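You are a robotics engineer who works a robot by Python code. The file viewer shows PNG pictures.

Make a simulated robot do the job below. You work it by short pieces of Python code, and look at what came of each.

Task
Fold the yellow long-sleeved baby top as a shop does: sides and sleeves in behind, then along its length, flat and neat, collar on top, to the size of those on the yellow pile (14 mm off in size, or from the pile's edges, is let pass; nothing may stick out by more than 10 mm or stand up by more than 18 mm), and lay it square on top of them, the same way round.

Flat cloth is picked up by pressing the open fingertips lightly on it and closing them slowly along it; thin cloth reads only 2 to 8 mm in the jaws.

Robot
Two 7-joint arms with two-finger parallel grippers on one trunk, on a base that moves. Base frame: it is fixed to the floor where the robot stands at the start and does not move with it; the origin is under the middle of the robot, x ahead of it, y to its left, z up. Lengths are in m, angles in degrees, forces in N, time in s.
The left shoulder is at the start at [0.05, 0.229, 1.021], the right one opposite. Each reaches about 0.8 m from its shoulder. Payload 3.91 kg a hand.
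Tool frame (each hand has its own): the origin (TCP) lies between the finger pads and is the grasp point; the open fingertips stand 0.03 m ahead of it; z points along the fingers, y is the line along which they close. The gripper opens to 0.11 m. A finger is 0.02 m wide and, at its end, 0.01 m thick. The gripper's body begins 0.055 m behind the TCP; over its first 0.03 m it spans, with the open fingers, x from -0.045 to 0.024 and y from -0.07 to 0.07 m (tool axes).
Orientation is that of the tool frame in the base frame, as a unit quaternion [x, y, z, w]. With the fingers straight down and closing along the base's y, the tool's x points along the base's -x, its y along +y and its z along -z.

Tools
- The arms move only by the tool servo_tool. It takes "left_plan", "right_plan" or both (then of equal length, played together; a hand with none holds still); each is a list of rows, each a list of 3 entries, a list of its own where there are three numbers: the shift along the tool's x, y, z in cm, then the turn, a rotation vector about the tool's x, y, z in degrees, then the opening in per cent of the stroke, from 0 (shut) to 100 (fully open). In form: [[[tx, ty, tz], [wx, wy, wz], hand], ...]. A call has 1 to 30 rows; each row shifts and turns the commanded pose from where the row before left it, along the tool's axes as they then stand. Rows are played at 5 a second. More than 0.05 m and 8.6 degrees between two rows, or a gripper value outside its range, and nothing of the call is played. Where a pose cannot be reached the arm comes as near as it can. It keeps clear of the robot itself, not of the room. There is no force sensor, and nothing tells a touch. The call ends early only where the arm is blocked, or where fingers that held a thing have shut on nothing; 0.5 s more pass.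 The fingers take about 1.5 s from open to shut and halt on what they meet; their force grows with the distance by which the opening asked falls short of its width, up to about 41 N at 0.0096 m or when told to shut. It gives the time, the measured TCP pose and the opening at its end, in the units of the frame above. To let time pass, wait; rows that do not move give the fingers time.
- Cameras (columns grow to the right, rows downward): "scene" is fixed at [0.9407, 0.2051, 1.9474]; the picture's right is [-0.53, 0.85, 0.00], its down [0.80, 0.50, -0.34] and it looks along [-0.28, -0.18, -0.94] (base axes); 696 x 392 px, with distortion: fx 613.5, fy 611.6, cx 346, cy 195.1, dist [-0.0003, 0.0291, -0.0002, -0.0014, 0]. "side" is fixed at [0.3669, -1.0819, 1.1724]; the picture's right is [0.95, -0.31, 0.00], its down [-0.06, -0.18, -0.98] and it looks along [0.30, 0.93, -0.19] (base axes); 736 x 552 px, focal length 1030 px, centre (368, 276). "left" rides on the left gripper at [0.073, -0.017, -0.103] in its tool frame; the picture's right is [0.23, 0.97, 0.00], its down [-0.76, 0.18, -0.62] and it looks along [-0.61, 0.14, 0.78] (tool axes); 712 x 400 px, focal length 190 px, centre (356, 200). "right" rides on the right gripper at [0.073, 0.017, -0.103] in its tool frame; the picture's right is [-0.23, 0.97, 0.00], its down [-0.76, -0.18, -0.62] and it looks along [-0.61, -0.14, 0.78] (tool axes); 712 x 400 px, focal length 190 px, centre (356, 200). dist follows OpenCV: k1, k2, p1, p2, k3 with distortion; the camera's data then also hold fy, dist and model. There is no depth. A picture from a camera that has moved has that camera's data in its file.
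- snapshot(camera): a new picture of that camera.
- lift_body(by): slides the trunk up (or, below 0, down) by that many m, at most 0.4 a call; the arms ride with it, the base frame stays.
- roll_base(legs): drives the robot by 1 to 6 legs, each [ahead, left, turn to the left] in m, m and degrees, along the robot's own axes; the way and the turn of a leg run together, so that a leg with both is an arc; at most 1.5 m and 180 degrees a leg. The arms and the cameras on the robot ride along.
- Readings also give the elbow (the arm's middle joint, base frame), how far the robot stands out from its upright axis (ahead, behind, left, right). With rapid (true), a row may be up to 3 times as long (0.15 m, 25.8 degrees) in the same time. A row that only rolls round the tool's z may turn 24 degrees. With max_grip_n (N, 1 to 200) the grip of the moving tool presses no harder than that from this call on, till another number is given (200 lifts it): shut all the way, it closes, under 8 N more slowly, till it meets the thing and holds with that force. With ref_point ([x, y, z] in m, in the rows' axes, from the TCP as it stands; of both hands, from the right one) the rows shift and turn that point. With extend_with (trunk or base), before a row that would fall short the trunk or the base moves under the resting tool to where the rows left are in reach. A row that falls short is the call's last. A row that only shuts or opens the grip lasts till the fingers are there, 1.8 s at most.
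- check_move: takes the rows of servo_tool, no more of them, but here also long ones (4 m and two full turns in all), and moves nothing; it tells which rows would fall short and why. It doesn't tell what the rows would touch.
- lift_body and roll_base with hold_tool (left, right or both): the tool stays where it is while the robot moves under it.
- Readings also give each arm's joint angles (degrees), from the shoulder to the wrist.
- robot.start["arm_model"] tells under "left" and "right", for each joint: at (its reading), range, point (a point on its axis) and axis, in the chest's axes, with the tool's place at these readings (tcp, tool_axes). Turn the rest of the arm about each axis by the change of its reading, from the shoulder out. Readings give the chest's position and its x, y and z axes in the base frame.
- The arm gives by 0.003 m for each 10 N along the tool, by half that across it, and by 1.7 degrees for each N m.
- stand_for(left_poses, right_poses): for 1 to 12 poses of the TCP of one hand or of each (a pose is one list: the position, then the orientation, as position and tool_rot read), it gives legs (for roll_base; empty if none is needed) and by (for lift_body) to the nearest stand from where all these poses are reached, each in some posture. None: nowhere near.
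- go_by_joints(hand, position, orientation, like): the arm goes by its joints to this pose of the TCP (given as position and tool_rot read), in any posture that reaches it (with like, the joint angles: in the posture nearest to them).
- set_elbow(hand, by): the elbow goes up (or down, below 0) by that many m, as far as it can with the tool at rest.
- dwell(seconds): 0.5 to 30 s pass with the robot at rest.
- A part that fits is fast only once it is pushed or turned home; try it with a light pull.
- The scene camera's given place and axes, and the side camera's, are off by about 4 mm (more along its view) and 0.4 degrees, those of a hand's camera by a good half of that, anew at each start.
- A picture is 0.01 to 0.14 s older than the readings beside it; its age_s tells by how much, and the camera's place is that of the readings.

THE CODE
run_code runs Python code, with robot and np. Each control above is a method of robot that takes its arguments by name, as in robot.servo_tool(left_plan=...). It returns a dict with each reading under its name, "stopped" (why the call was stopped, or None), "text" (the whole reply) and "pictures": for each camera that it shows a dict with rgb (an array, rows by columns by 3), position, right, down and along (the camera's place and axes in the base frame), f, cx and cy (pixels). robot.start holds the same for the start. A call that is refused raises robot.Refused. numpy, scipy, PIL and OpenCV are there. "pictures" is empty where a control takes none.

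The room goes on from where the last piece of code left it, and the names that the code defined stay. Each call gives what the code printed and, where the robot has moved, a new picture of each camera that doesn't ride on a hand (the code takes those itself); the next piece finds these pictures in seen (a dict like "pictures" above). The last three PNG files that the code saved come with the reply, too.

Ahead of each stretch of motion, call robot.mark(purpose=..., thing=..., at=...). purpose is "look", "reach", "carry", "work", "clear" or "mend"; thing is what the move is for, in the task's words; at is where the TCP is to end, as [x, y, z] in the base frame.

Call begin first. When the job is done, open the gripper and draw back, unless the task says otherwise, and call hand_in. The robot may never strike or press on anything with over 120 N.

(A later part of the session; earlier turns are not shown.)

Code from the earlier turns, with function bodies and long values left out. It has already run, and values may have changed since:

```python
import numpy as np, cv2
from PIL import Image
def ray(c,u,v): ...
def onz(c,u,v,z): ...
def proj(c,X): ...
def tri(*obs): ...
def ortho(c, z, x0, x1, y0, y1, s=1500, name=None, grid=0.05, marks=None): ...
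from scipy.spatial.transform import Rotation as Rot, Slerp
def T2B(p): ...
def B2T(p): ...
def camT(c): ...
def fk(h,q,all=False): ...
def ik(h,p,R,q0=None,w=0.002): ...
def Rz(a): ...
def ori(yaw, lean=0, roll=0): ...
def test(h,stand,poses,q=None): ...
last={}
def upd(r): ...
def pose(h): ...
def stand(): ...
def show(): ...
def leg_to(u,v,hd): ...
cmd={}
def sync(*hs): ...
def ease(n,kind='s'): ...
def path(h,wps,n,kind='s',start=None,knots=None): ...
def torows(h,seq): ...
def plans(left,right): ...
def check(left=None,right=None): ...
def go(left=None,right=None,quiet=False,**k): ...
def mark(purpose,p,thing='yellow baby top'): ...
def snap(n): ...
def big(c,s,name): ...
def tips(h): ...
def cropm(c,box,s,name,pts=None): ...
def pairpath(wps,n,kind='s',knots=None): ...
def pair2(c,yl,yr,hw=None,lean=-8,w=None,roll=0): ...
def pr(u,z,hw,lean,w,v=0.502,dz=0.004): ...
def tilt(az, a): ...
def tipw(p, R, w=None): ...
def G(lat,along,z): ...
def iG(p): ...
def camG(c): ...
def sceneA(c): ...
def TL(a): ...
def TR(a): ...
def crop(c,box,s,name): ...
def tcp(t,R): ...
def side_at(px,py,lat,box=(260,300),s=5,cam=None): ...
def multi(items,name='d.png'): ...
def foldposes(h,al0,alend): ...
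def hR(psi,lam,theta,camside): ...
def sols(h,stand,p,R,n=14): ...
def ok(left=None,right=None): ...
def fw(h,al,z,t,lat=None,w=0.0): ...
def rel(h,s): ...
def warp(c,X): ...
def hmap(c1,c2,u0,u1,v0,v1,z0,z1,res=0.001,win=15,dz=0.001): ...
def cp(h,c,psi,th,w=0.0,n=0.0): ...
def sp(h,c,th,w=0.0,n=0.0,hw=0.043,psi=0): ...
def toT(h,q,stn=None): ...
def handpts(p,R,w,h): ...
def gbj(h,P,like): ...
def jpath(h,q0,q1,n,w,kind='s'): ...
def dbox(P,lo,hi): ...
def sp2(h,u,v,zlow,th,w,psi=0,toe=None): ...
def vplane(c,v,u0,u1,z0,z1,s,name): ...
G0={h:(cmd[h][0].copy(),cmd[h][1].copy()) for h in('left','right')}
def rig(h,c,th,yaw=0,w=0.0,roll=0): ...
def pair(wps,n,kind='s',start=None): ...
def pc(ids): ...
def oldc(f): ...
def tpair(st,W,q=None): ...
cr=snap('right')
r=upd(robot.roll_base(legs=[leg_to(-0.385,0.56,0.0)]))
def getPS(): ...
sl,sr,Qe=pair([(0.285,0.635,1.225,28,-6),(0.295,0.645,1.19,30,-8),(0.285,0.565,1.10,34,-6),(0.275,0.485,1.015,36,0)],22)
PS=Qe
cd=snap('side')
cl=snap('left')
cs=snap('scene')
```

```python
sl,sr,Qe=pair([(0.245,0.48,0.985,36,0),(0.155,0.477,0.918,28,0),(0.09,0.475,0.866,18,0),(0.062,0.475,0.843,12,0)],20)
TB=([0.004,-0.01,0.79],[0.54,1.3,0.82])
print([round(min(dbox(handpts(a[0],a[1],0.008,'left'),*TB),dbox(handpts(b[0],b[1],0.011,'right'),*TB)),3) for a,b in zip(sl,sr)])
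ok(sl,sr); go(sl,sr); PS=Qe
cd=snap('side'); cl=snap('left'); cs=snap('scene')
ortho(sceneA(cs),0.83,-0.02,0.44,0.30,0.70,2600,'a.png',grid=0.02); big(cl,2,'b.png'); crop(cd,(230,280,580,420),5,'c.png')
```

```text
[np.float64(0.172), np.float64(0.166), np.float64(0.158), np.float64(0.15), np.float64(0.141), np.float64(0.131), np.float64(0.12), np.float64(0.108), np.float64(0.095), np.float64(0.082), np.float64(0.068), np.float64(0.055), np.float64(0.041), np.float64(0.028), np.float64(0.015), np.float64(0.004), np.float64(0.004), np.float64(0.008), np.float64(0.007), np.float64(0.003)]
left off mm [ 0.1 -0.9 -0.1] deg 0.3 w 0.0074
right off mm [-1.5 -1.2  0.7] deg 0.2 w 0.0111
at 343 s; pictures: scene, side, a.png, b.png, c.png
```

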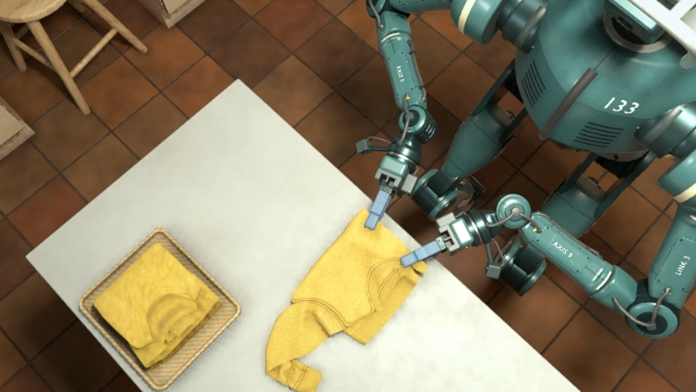

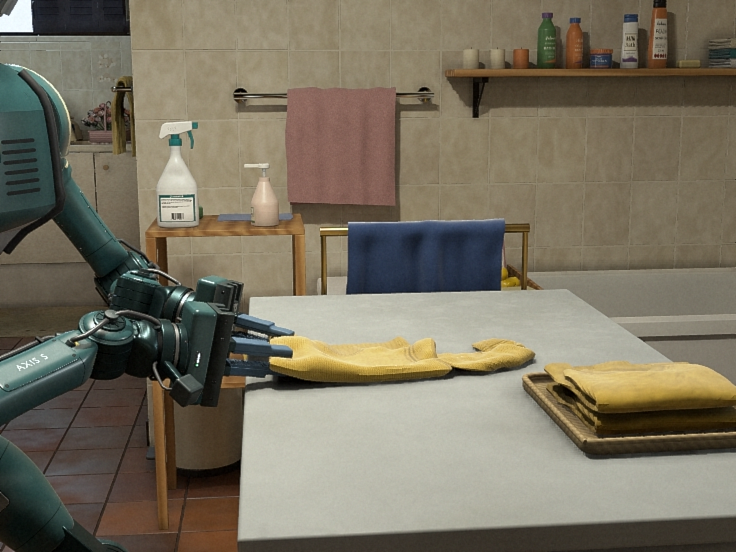

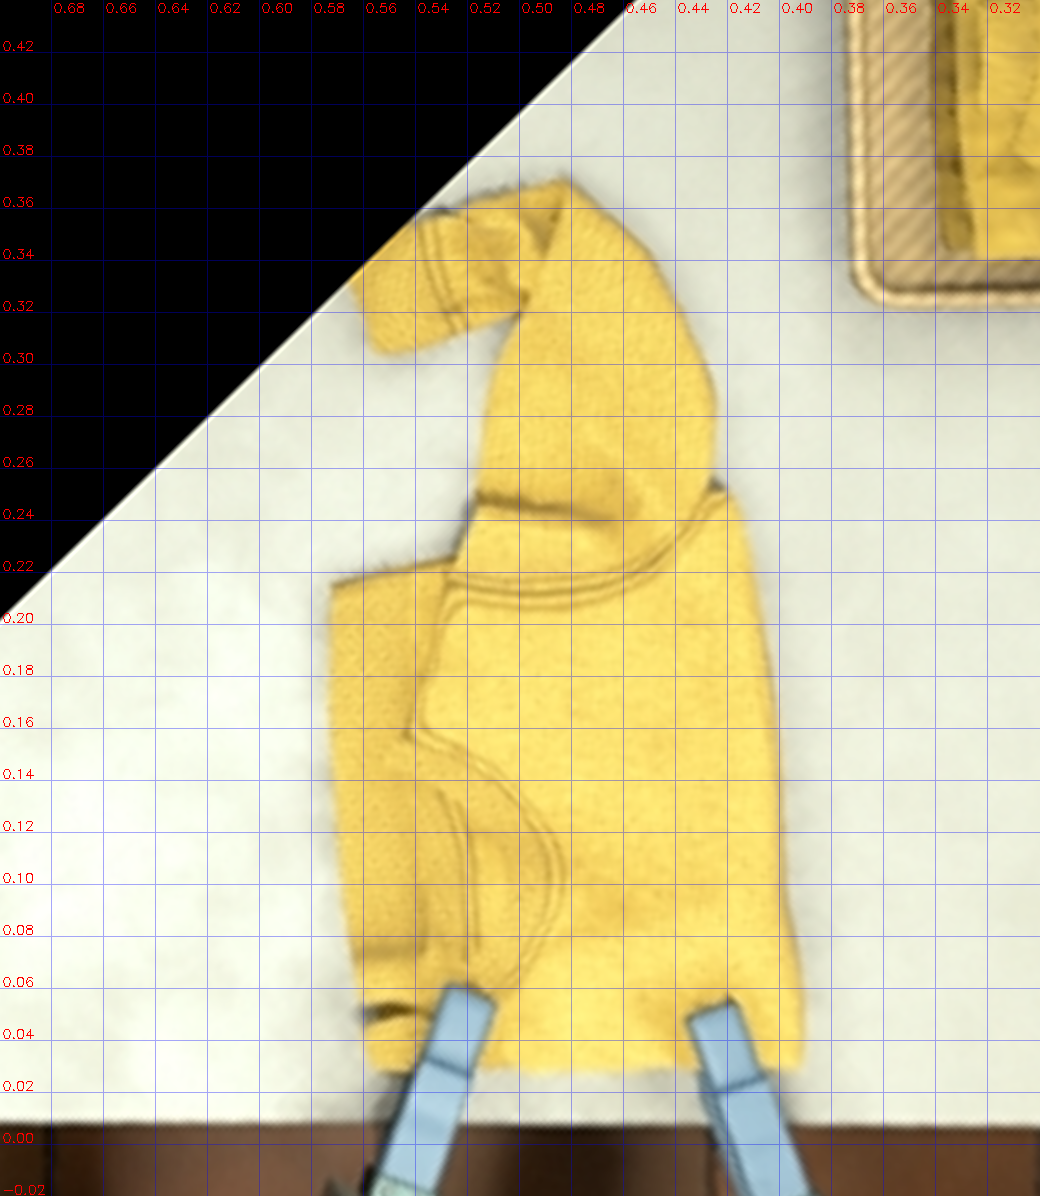

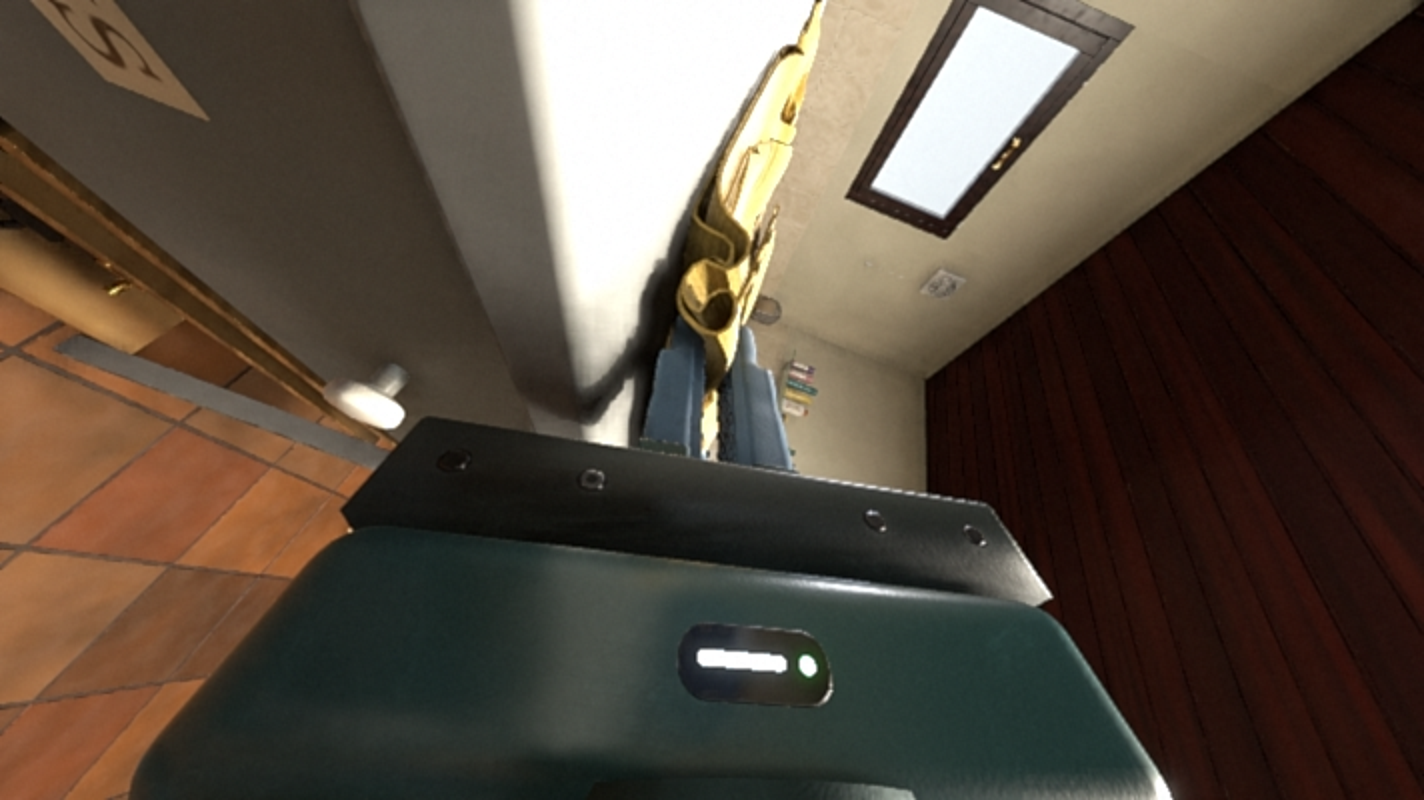

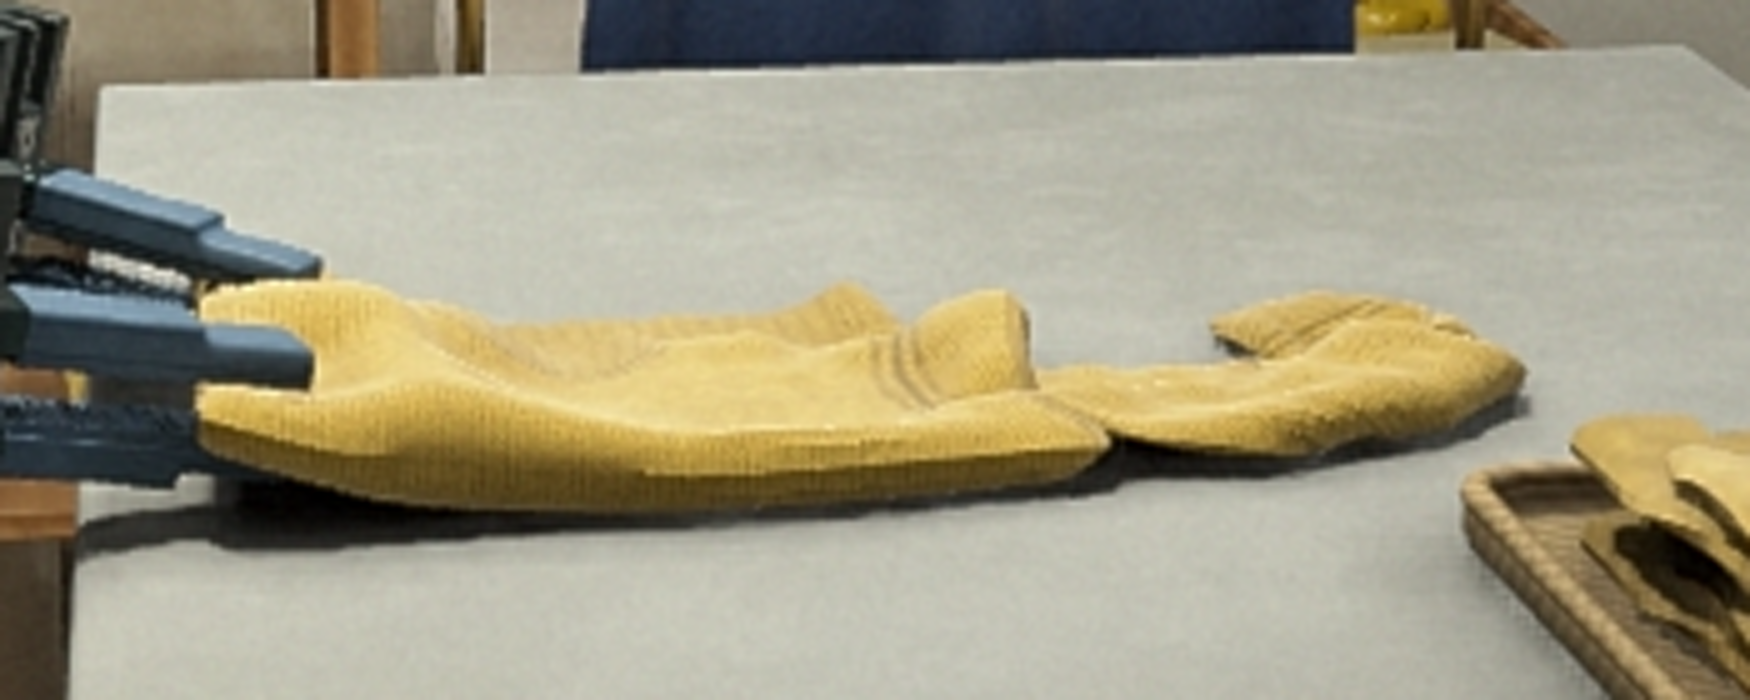

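```python
def relc(h,wc,wo,back,n1=3,n2=6):
    p,R,_=cmd[h]; up=R[:,1]*(1 if R[2,1]>0 else -1)
    p1=p+up*(wo-wc)/2
    s=path(h,[(p1,R,wo)],n1,'l',start=(p,R,wc))
    s+=path(h,[(p1+np.array(back),R,wo)],n2,'s',start=s[-1])
    return s
sl=relc('left',0.008,0.028,(-0.055,0.002,0.001)); sr=relc('right',0.011,0.034,(-0.052,-0.006,0.001))
ok(sl,sr); mark('clear',sl[-1][0]); go(sl,sr); show()
cd=snap('side'); cl=snap('left'); cs=snap('scene'); cr=snap('right')
ortho(sceneA(cs),0.835,0.0,0.30,0.36,0.62,4000,'a.png',grid=0.02); crop(cl,(250,20,450,230),5,'b.png'); crop(cr,(250,20,450,230),5,'c.png')
```

```text
left off mm [-0.1 -0.6  0.1] deg 0.2 w 0.028
right off mm [-0.3 -2.1  0.4] deg 0.2 w 0.0343
t 345.5 stopped None stand [-0.383  0.555  0.     1.105]
left [-0.0144  0.5336  0.8604] z [ 0.914 -0.355 -0.196] y [ 0.209 -0.002  0.978] w 0.028 [25.0, 24.9, -80.8, 126.1, -43.2, -70.8, -14.5]
right [-0.0198  0.4112  0.8608] z [ 0.931  0.308 -0.195] y [-0.205  0.002 -0.979] w 0.0343 [-12.3, 48.2, -39.6, 139.3, -42.1, -42.3, -16.5]
at 345 s; pictures: scene, side, a.png, b.png, c.png
```

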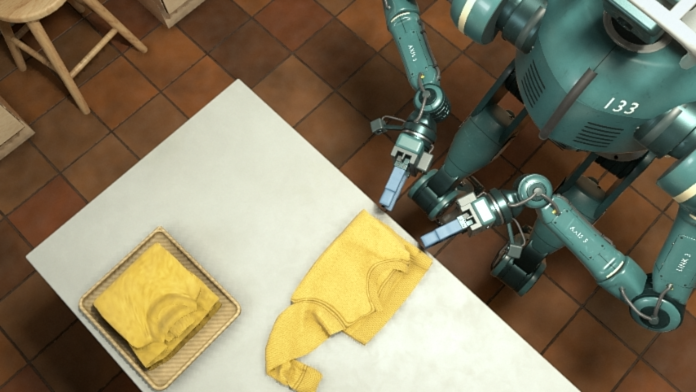

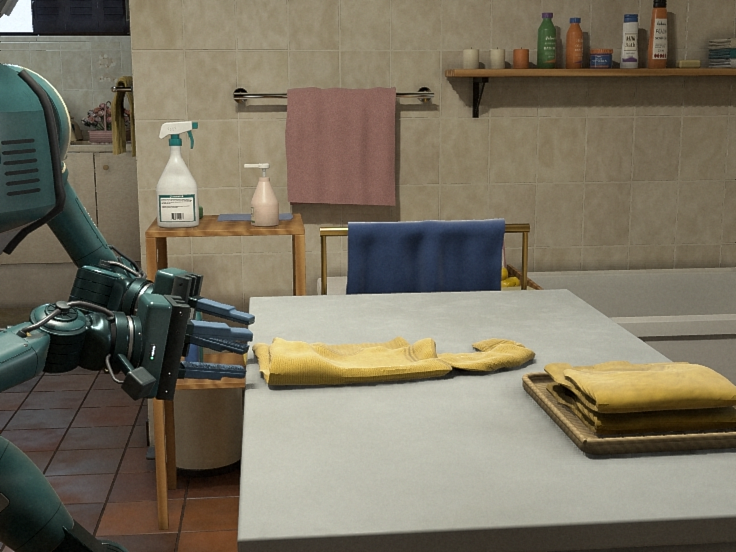

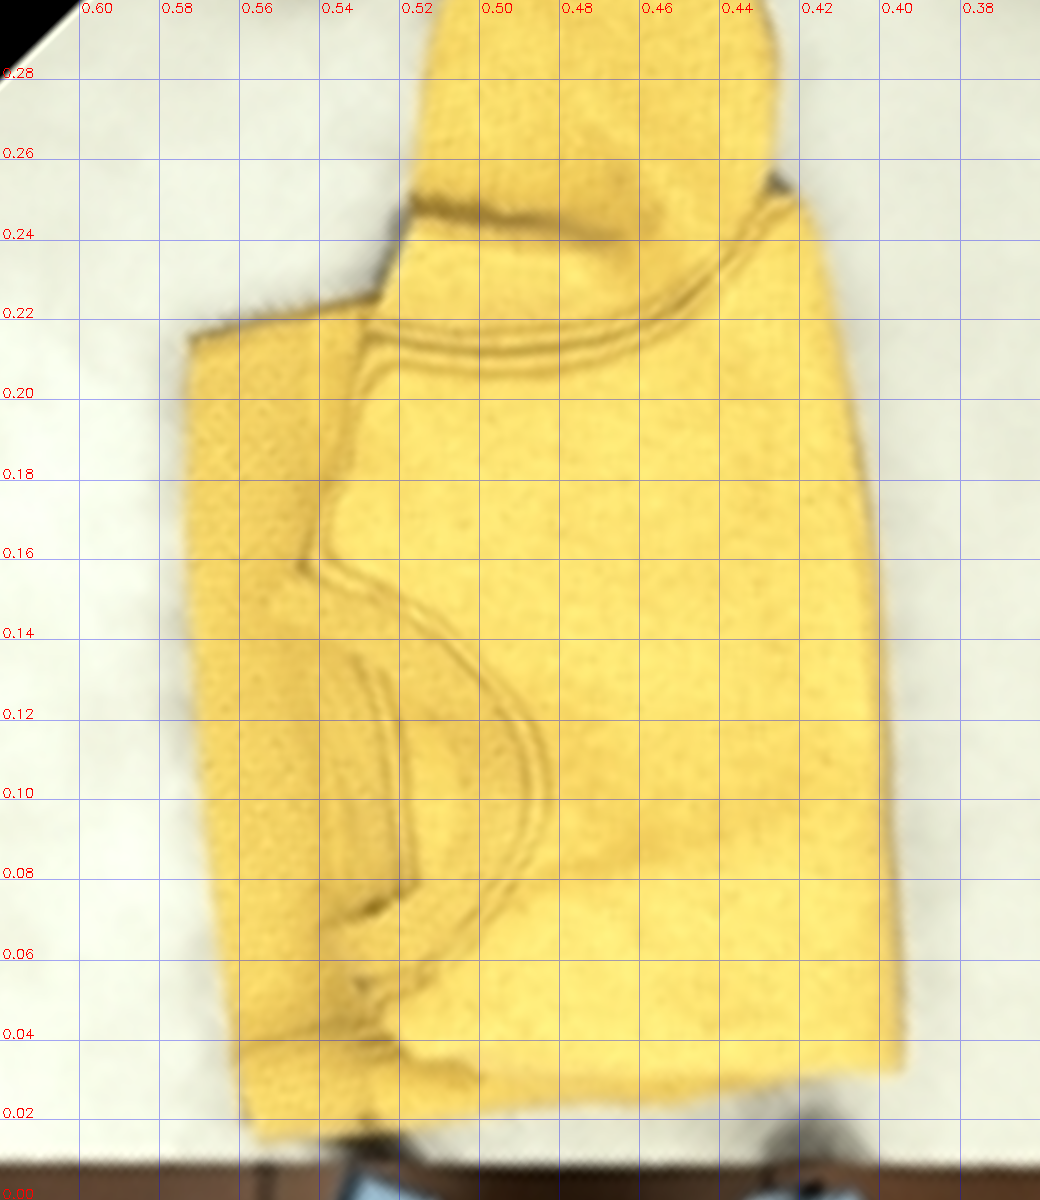

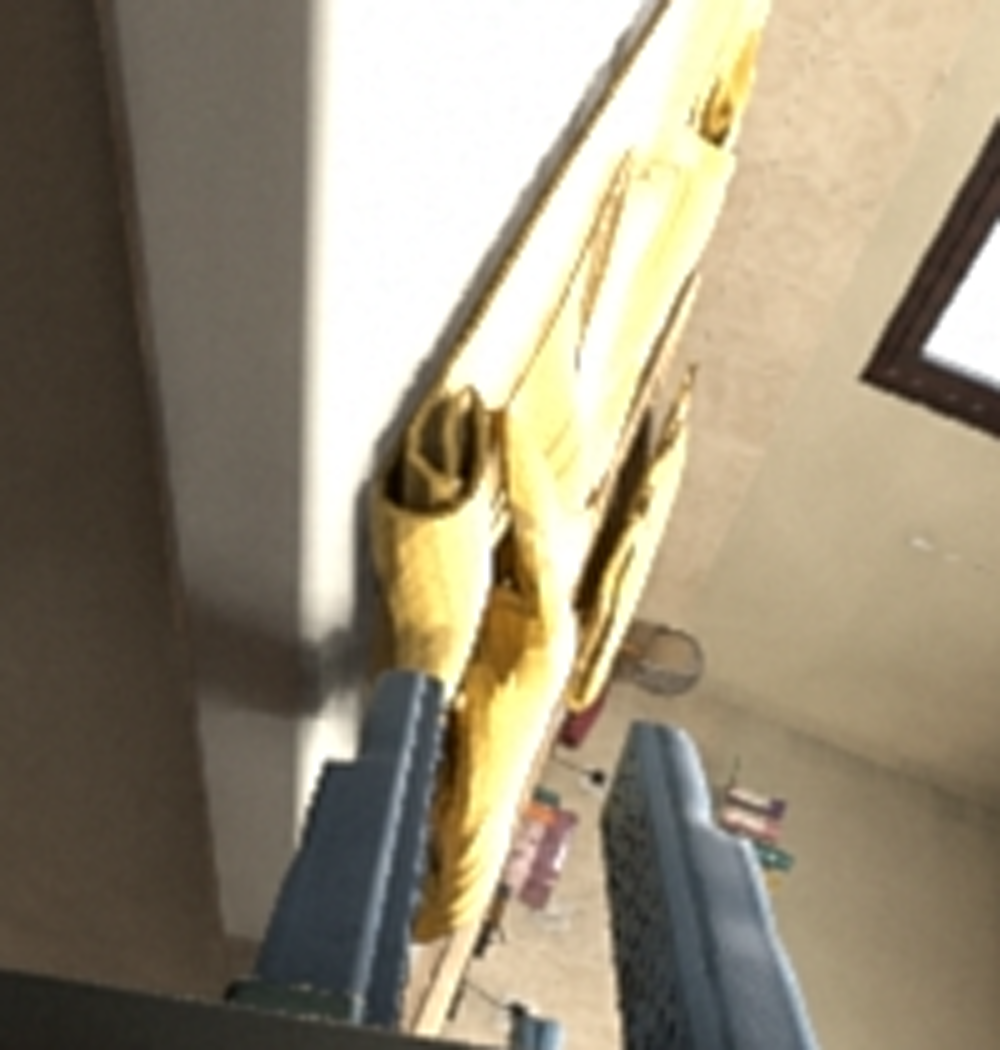

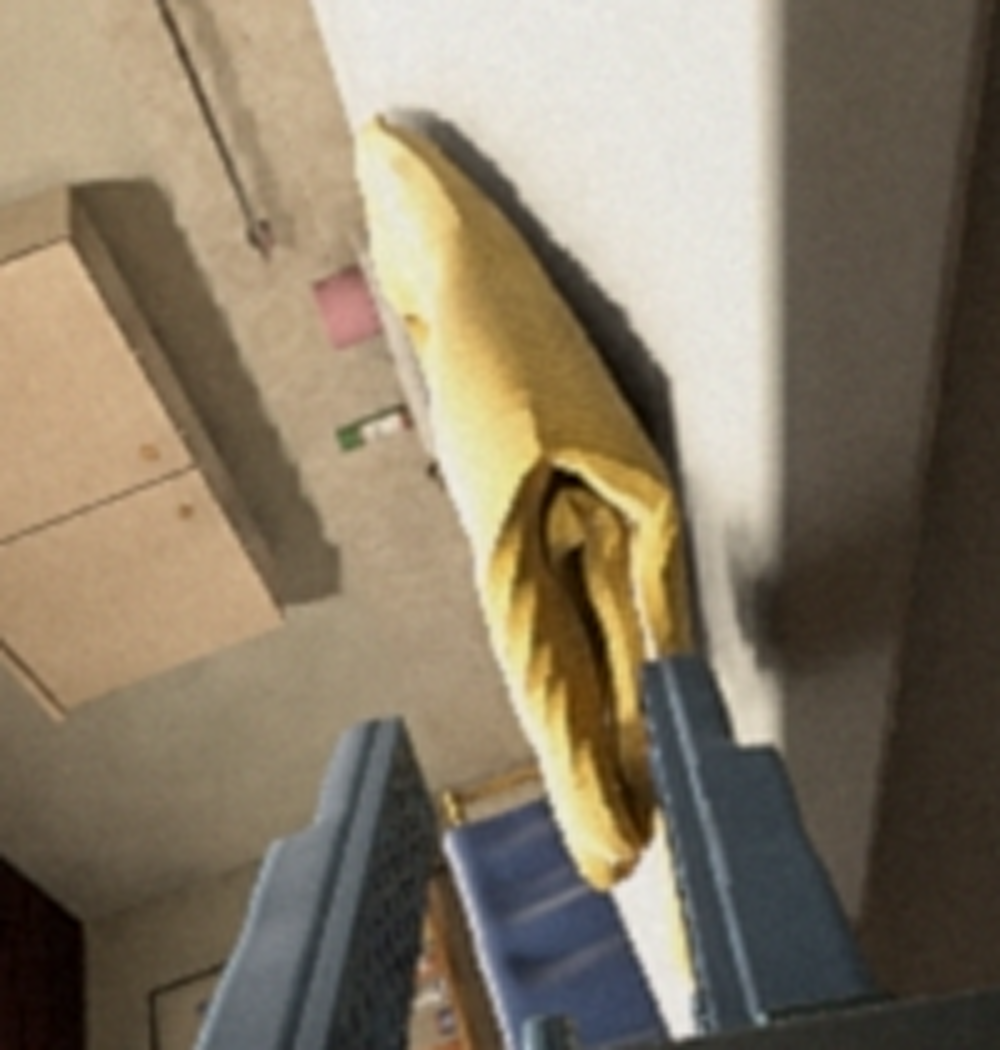

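```python
def uplane(c,u,v0,v1,z0,z1,s,name):
    Zs,Vs=np.meshgrid(np.arange(z1,z0,-1/s),np.arange(v1,v0,-1/s),indexing='ij'); X=np.dstack([np.full_like(Vs,u),Vs,Zs])
    uv=proj(c,X.reshape(-1,3)).astype(np.float32).reshape(X.shape[:2]+(2,)); im=cv2.remap(np.array(c['rgb']),uv[...,0],uv[...,1],cv2.INTER_CUBIC); ov=im.copy()
    for v in np.arange(np.ceil(v0*100)/100,v1,0.01): x=int((v1-v)*s); cv2.line(ov,(x,0),(x,im.shape[0]),(0,0,255),1); cv2.putText(im,'%.2f'%v,(x+2,14),0,0.45,(255,0,0),1)
    for z in np.arange(np.ceil(z0*100)/100,z1,0.01): y=int((z1-z)*s); cv2.line(ov,(0,y),(im.shape[1],y),(0,0,255),1); cv2.putText(im,'%.2f'%z,(2,y-2),0,0.45,(255,0,0),1)
    Image.fromarray(cv2.addWeighted(ov,0.3,im,0.7,0)).save(name)
uplane(cl,0.034,0.38,0.58,0.81,0.88,8000,'a.png'); uplane(cr,0.030,0.38,0.58,0.81,0.88,8000,'b.png'); crop(cd,(235,320,335,400),12,'c.png')
```

```text
at 345 s; pictures: a.png, b.png, c.png
```

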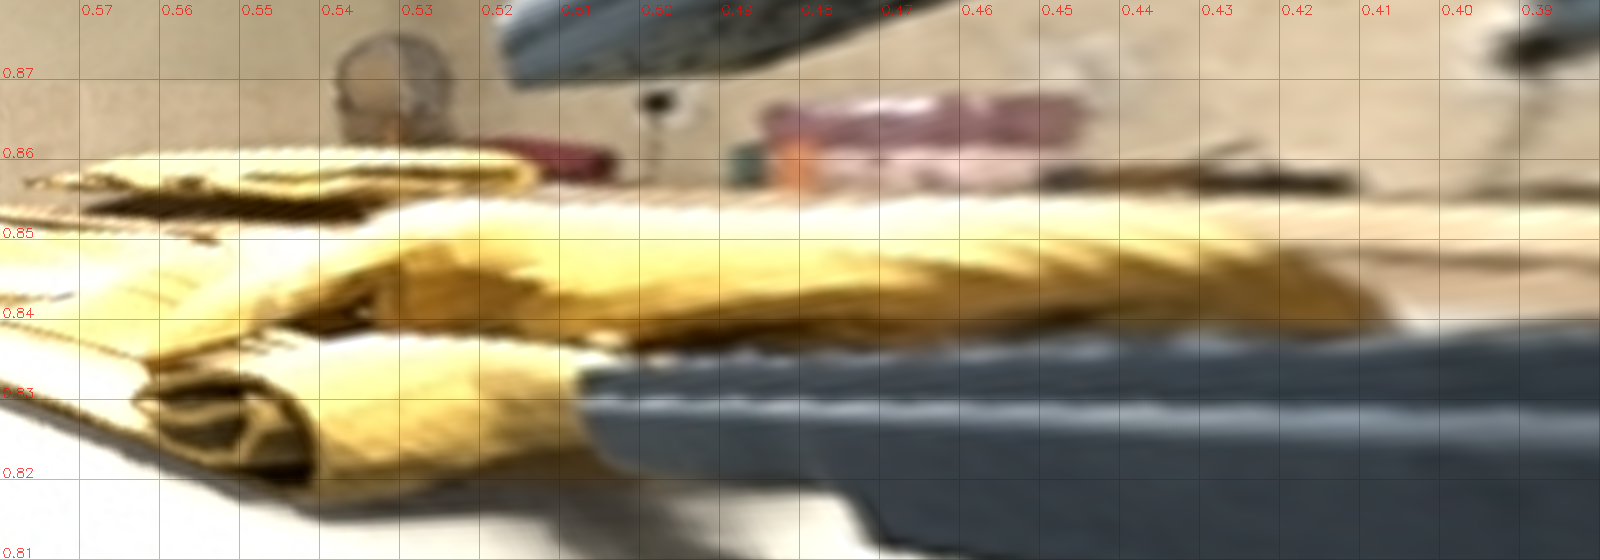

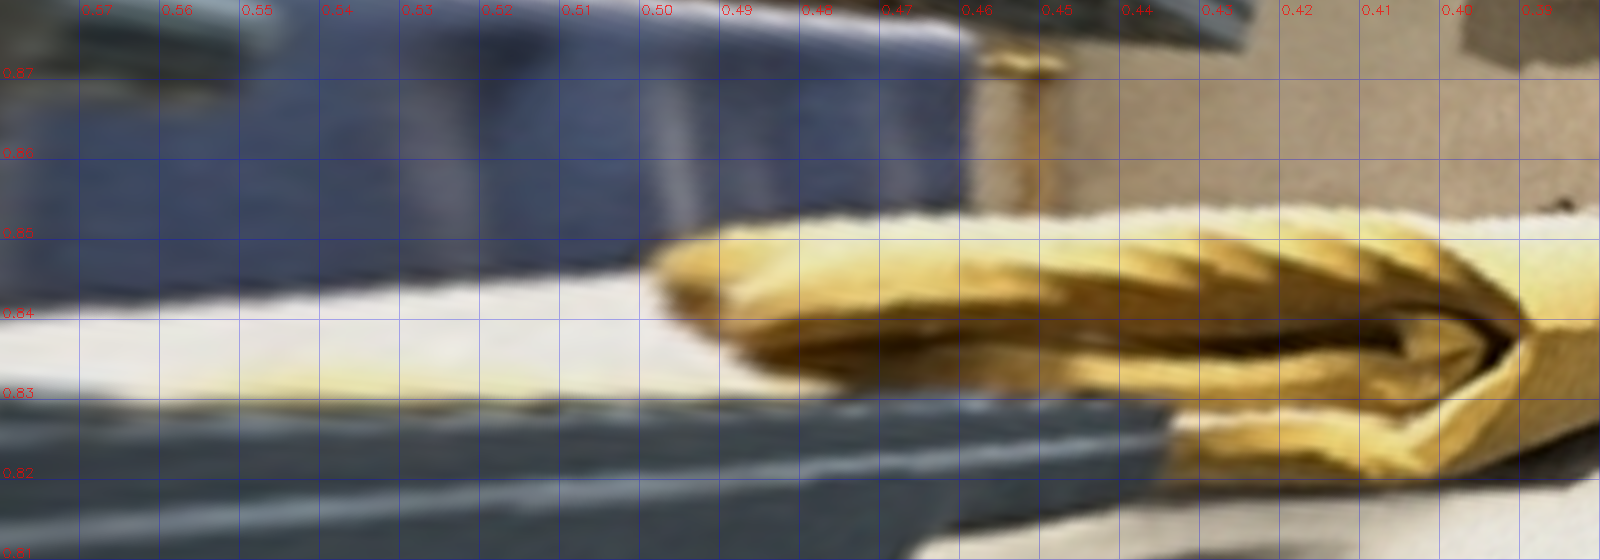

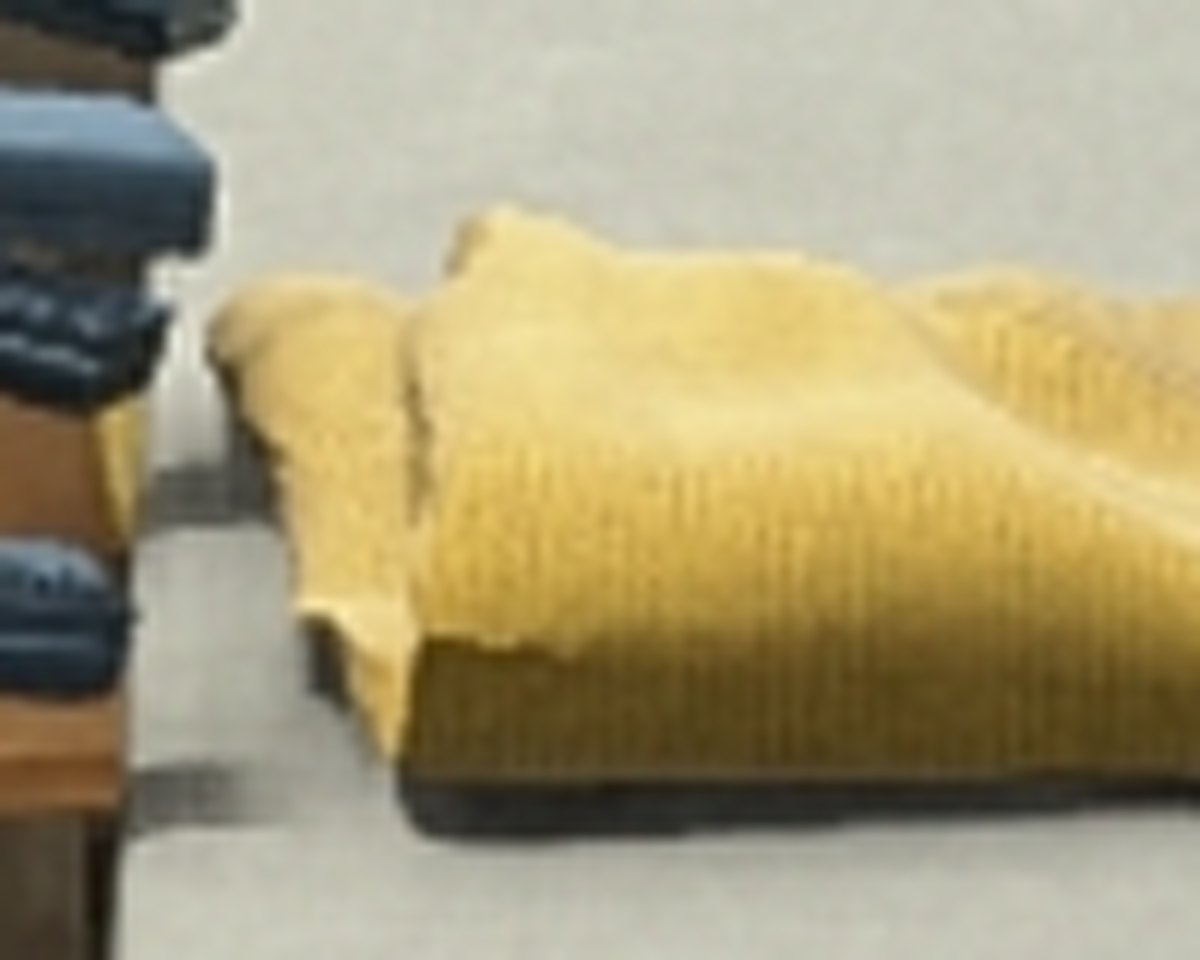

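```python
def Rx(a): return Rot.from_rotvec([np.radians(a),0,0]).as_matrix()
def RA(beta,pitch,psi=4): # right clamp: rolled by beta about its fingers, pitched down, pointing along psi
    return Rz(psi)@Rot.from_rotvec([0,np.radians(pitch),0]).as_matrix()@Rx(beta)@hR(0,0,0,-1)
def LB(t,fw=0,yaw=94): # left pinch: t>0 fingers toward +v, fw>0 fingers toward +u
    return tilt(yaw,t)@tilt(yaw-90,fw)@ori(yaw)
WR=[tipw((0.05,0.512,0.84),RA(0,10)),tipw((0.054,0.48,0.905),RA(40,6)),tipw((0.06,0.39,0.94),RA(90,5)),tipw((0.066,0.30,0.905),RA(135,6)),tipw((0.069,0.263,0.838),RA(172,10))]
WL=[tipw((0.24,0.505,0.832),LB(-48)),tipw((0.243,0.48,0.885),LB(-30,5)),tipw((0.248,0.412,0.912),LB(-5,12)),tipw((0.253,0.35,0.885),LB(15,18)),tipw((0.255,0.32,0.84),LB(28,20))]
for st in[(-0.40,0.40,-20,1.106),(-0.40,0.33,-10,1.106)]:
    print(st)
    test('right',st,[w[:2] for w in WR],np.array(last['right_joint angles']))
    test('left',st,[w[:2] for w in WL],np.array([70,30,-70,80,0,-60,-120.]))
    test('left',st,[w[:2] for w in WL],np.array([70,30,-70,80,0,-60,120.]))
```

```text
(-0.4, 0.4, -20, 1.106)
right [0.021 0.51  0.845] [  5. -20. -69.  84. -66. -51. -28.] err 0.0000 0.0 elb [ 0.08 -0.11 -0.28]
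right [0.024 0.478 0.908] [  2. -20. -63.  96. -63. -47.  -2.] err 0.0000 0.0 elb [ 0.07 -0.11 -0.28]
right [0.03  0.388 0.943] [ -7. -20. -49. 112. -44. -38.  19.] err 0.0000 0.0 elb [ 0.03 -0.11 -0.29]
right [0.036 0.298 0.908] [-10. -17. -32. 117. -16. -32.  39.] err 0.0000 0.0 elb [ 0.01 -0.13 -0.29]
right [0.04  0.261 0.843] [-13. -19. -21. 112.   5. -28.  55.] err 0.0000 0.0 elb [ 0.   -0.12 -0.29]
left [0.238 0.527 0.852] [  89.   60. -113.   70.  -28.   51.  -87.] err 0.0000 0.0 elb [ 0.22  0.49 -0.01]
left [0.239 0.495 0.911] [ 110.   54. -127.   80.  -51.   49.  -56.] err 0.0000 0.0 elb [0.24 0.47 0.06]
left [0.242 0.414 0.941] [ 118.   28. -137.   76.  -63.   57.  -31.] err 0.0000 0.0 elb [0.3  0.36 0.12]
left [0.244 0.342 0.913] [ 110.    4. -141.   56.  -67.   70.  -27.] err 0.0000 0.0 elb [0.35 0.24 0.09]
left [0.246 0.306 0.865] [  92.  -12. -144.   26.  -71.   82.  -36.] err 0.0000 0.0 elb [ 0.35  0.15 -0.  ]
left [0.238 0.527 0.852] [ 36.  40. -11.  70.  85. -86. 112.] err 0.0000 0.0 elb [ 0.21  0.43 -0.18]
left [0.239 0.495 0.911] [ 47.  40. -21.  80.  69. -94. 131.] err 0.0000 0.0 elb [ 0.24  0.42 -0.15]
left [0.242 0.414 0.941] [  65.   26.  -40.   76.   48. -106.  142.] err 0.0000 0.0 elb [ 0.31  0.35 -0.11]
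left [0.244 0.342 0.913] [  72.   10.  -56.   56.   34. -107.  142.] err 0.0000 0.0 elb [ 0.35  0.26 -0.08]
left [0.246 0.306 0.865] [ 76.  -8. -64.  25.  27. -98. 138.] err 0.0000 0.0 elb [ 0.35  0.17 -0.07]
(-0.4, 0.33, -10, 1.106)
right [0.021 0.51  0.845] [ 34. -20. -90.  76. -45. -79.  -7.] err 0.0047 1.2 elb [ 0.21 -0.1  -0.24]
right [0.024 0.478 0.908] [ 29. -17. -81.  88. -52. -78.  21.] err 0.0000 0.0 elb [ 0.2  -0.12 -0.25]
right [0.03  0.388 0.943] [ 19.  -7. -67. 108. -53. -69.  54.] err 0.0000 0.0 elb [ 0.16 -0.17 -0.29]
right [0.036 0.298 0.908] [  4.   0. -50. 117. -48. -51.  89.] err 0.0000 0.0 elb [ 0.08 -0.21 -0.31]
right [0.04  0.261 0.843] [ -9.  -4. -36. 114. -43. -34. 114.] err 0.0000 0.0 elb [ 0.02 -0.19 -0.31]
left [0.238 0.527 0.852] [  86.   46. -111.   51.  -24.   64.  -95.] err 0.0000 0.0 elb [ 0.28  0.44 -0.03]
left [0.239 0.495 0.911] [ 105.   43. -124.   67.  -42.   55.  -70.] err 0.0000 0.0 elb [0.28 0.43 0.05]
left [0.242 0.414 0.941] [ 116.   21. -137.   69.  -57.   57.  -43.] err 0.0000 0.0 elb [0.32 0.33 0.12]
left [0.244 0.342 0.913] [ 110.   -2. -143.   54.  -63.   66.  -34.] err 0.0000 0.0 elb [0.35 0.21 0.09]
left [0.246 0.306 0.865] [  93.  -16. -144.   27.  -72.   79.  -40.] err 0.0000 0.0 elb [ 0.35  0.13 -0.  ]
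left [0.238 0.527 0.852] [ 50.  31. -15.  51.  79. -93. 100.] err 0.0000 0.0 elb [ 0.27  0.38 -0.16]
left [0.239 0.495 0.911] [ 55.  31. -23.  67.  66. -97. 119.] err 0.0000 0.0 elb [ 0.28  0.38 -0.14]
left [0.242 0.414 0.941] [  67.   20.  -40.   69.   46. -104.  132.] err 0.0000 0.0 elb [ 0.33  0.32 -0.1 ]
left [0.244 0.342 0.913] [  73.    5.  -55.   54.   32. -104.  135.] err 0.0000 0.0 elb [ 0.35  0.24 -0.08]
left [0.246 0.306 0.865] [ 75. -11. -64.  27.  24. -96. 133.] err 0.0000 0.0 elb [ 0.34  0.15 -0.07]
at 345 s; pictures: none, as the robot has not moved
```

```python
WR=[tipw((0.05,0.512,0.84),RA(0,10,16)),tipw((0.054,0.48,0.905),RA(40,4,13)),tipw((0.06,0.39,0.94),RA(90,2,5)),tipw((0.066,0.30,0.905),RA(135,6,-3)),tipw((0.069,0.263,0.838),RA(172,10,-6))]
WL=[tipw((0.24,0.505,0.832),LB(-42,0,-86)),tipw((0.243,0.48,0.885),LB(-25,5,-86)),tipw((0.248,0.412,0.912),LB(0,12,-86)),tipw((0.253,0.35,0.885),LB(15,18,-86)),tipw((0.255,0.32,0.84),LB(25,20,-86))]
print(np.round(WL[0][1][:,2],2),np.round(WL[-1][1][:,2],2))
def LB(t,fw=0,yaw=-86,ax=4): return tilt(90+ax,t)@tilt(ax,fw)@ori(yaw)
WL=[tipw((0.24,0.505,0.832),LB(-42,0)),tipw((0.243,0.48,0.885),LB(-25,5)),tipw((0.248,0.412,0.912),LB(0,12)),tipw((0.253,0.35,0.885),LB(14,18)),tipw((0.255,0.32,0.84),LB(22,22))]
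for st in[(-0.385,0.37,-12,1.106)]:
    print(st)
    test('right',st,[w[:2] for w in WR],np.array([40,20,-70,110,-40,-60,-10.]))
    test('left',st,[w[:2] for w in WL],np.array([50,30,-30,70,60,-80,-70.]))
```

```text
[-0.05  0.67 -0.74] [-0.31 -0.42 -0.85]
(-0.385, 0.37, -12, 1.106)
right [0.022 0.504 0.845] [ 30.  -7. -86.  93. -44. -67. -16.] err 0.0000 0.0 elb [ 0.2  -0.17 -0.26]
right [0.025 0.473 0.907] [ 22.  -6. -76. 102. -51. -63.  13.] err 0.0000 0.0 elb [ 0.17 -0.18 -0.28]
right [0.03  0.387 0.941] [  9.  -4. -62. 115. -55. -58.  49.] err 0.0000 0.0 elb [ 0.11 -0.19 -0.3 ]
right [0.036 0.302 0.908] [ -5.  -5. -45. 120. -54. -47.  84.] err 0.0000 0.0 elb [ 0.04 -0.19 -0.31]
right [0.04  0.266 0.843] [-17. -14. -31. 115. -53. -30. 113.] err 0.0000 0.0 elb [-0.02 -0.15 -0.29]
left [0.239 0.525 0.854] [ 45.  34. -19.  66.  78. -90. -68.] err 0.0000 0.0 elb [ 0.25  0.4  -0.17]
left [0.24  0.492 0.912] [ 55.  32. -28.  76.  65. -97. -51.] err 0.0000 0.0 elb [ 0.28  0.38 -0.14]
left [0.242 0.412 0.941] [  69.   18.  -46.   70.   45. -107.  -41.] err 0.0000 0.0 elb [ 0.33  0.31 -0.1 ]
left [0.244 0.342 0.913] [  73.    4.  -58.   56.   34. -105.  -39.] err 0.0000 0.0 elb [ 0.35  0.23 -0.08]
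left [0.245 0.309 0.866] [ 73.  -6. -65.  41.  28. -98. -39.] err 0.0000 0.0 elb [ 0.34  0.18 -0.08]
at 345 s; pictures: none, as the robot has not moved
```

```python
wl1=tipw((0.05,0.535,0.905),hR(0,-28,35,1),0.035); wl2=tipw((0.20,0.535,0.905),LB(-40,8),0.045)
sl=path('left',[wl1,wl2],14,'s')
sr=[cmd['right']]*5+path('right',[sp2('right',0.008,0.495,0.846,11,0.028,toe=16)],9,'s')
from scipy.spatial.distance import cdist as _cd
print([round(_cd(handpts(a[0],a[1],a[2],'left'),handpts(b[0],b[1],b[2],'right')).min(),3) for a,b in zip(sl,sr)])
print([round(dbox(handpts(a[0],a[1],a[2],'left'),*TB),3) for a in sl])
check(sl,sr)
```

```text
[np.float64(0.055), np.float64(0.06), np.float64(0.066), np.float64(0.08), np.float64(0.088), np.float64(0.091), np.float64(0.091), np.float64(0.091), np.float64(0.096), np.float64(0.104), np.float64(0.113), np.float64(0.125), np.float64(0.137), np.float64(0.146)]
[np.float64(0.014), np.float64(0.025), np.float64(0.038), np.float64(0.05), np.float64(0.056), np.float64(0.057), np.float64(0.059), np.float64(0.061), np.float64(0.063), np.float64(0.066), np.float64(0.068), np.float64(0.071), np.float64(0.073), np.float64(0.075)]
left_plan 14 max step cm 2.2 deg 6.9
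right_plan 14 max step cm 1.1 deg 0.3
every row is in reach
at 345 s; pictures: scene, side
```

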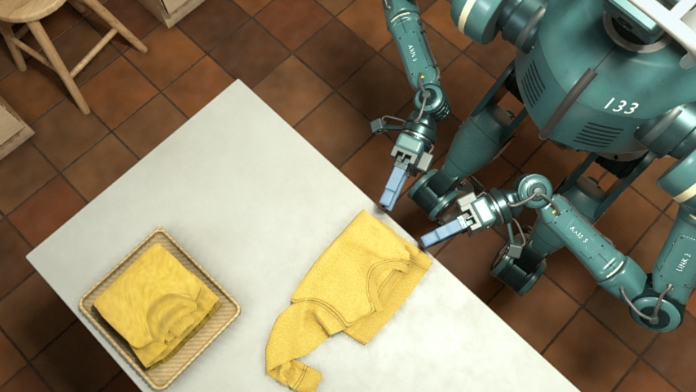

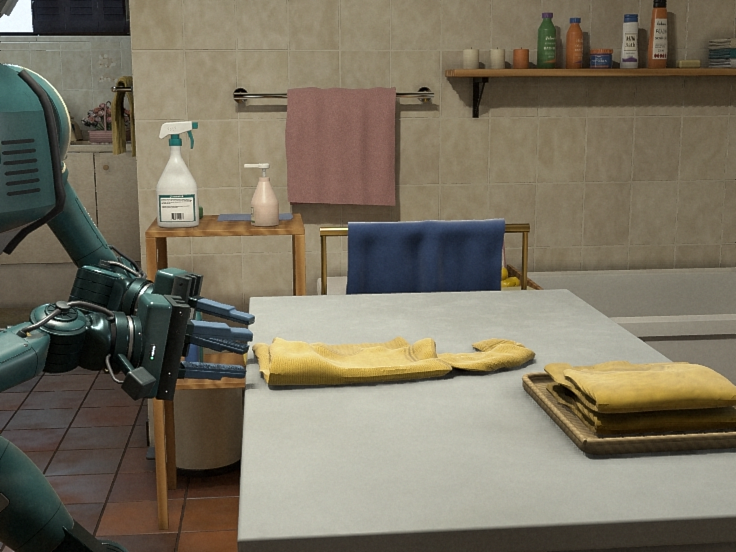

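```python
wl0=tipw((0.018,0.526,0.885),hR(0,-24,22,1),0.030); wl1=tipw((0.08,0.535,0.915),hR(0,-30,42,1),0.035)
sl=path('left',[wl0,wl1,wl2],15,'s')
sr=[cmd['right']]*6+path('right',[sp2('right',0.008,0.495,0.846,11,0.028,toe=16)],9,'s')
ok(sl,sr); mark('reach',(0.24,0.525,0.855),'far shoulder of the yellow baby top'); go(sl,sr)
keep={h:cmd[h] for h in cmd}
r=upd(robot.roll_base(legs=[leg_to(-0.385,0.37,-12)],hold_tool='both')); print(r['stopped'])
for h in keep: print(h,np.round((pose(h)[0]-keep[h][0])*1000,1))
sync(); show()
cl=snap('left'); cs=snap('scene'); cr=snap('right')
big(cl,2,'a.png'); uplane(cr,0.030,0.42,0.58,0.81,0.88,8000,'b.png'); ortho(cl,0.835,0.12,0.40,0.38,0.62,3500,'c.png',grid=0.02)
```

```text
left off mm [-0.  -0.7  0.1] deg 0.3 w 0.044
right off mm [-1.  -1.9 -0.2] deg 0.2 w 0.0283
None
left [0.3 1.8 0.2]
right [-0.8  0.7  0.2]
t 350.2 stopped None stand [-0.381  0.529 -1.7    1.105]
left [0.1948 0.5556 0.928 ] z [ 0.185 -0.623 -0.76 ] y [0.981 0.159 0.109] w 0.044 [56.7, 19.0, -40.1, 80.7, 70.2, -81.1, -40.5]
right [-0.0184  0.4875  0.8654] z [ 0.944  0.276 -0.183] y [-0.191  0.001 -0.982] w 0.0283 [-3.5, 23.8, -54.5, 132.4, -46.6, -52.5, -32.9]
at 350 s; pictures: scene, side, a.png, b.png, c.png
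```

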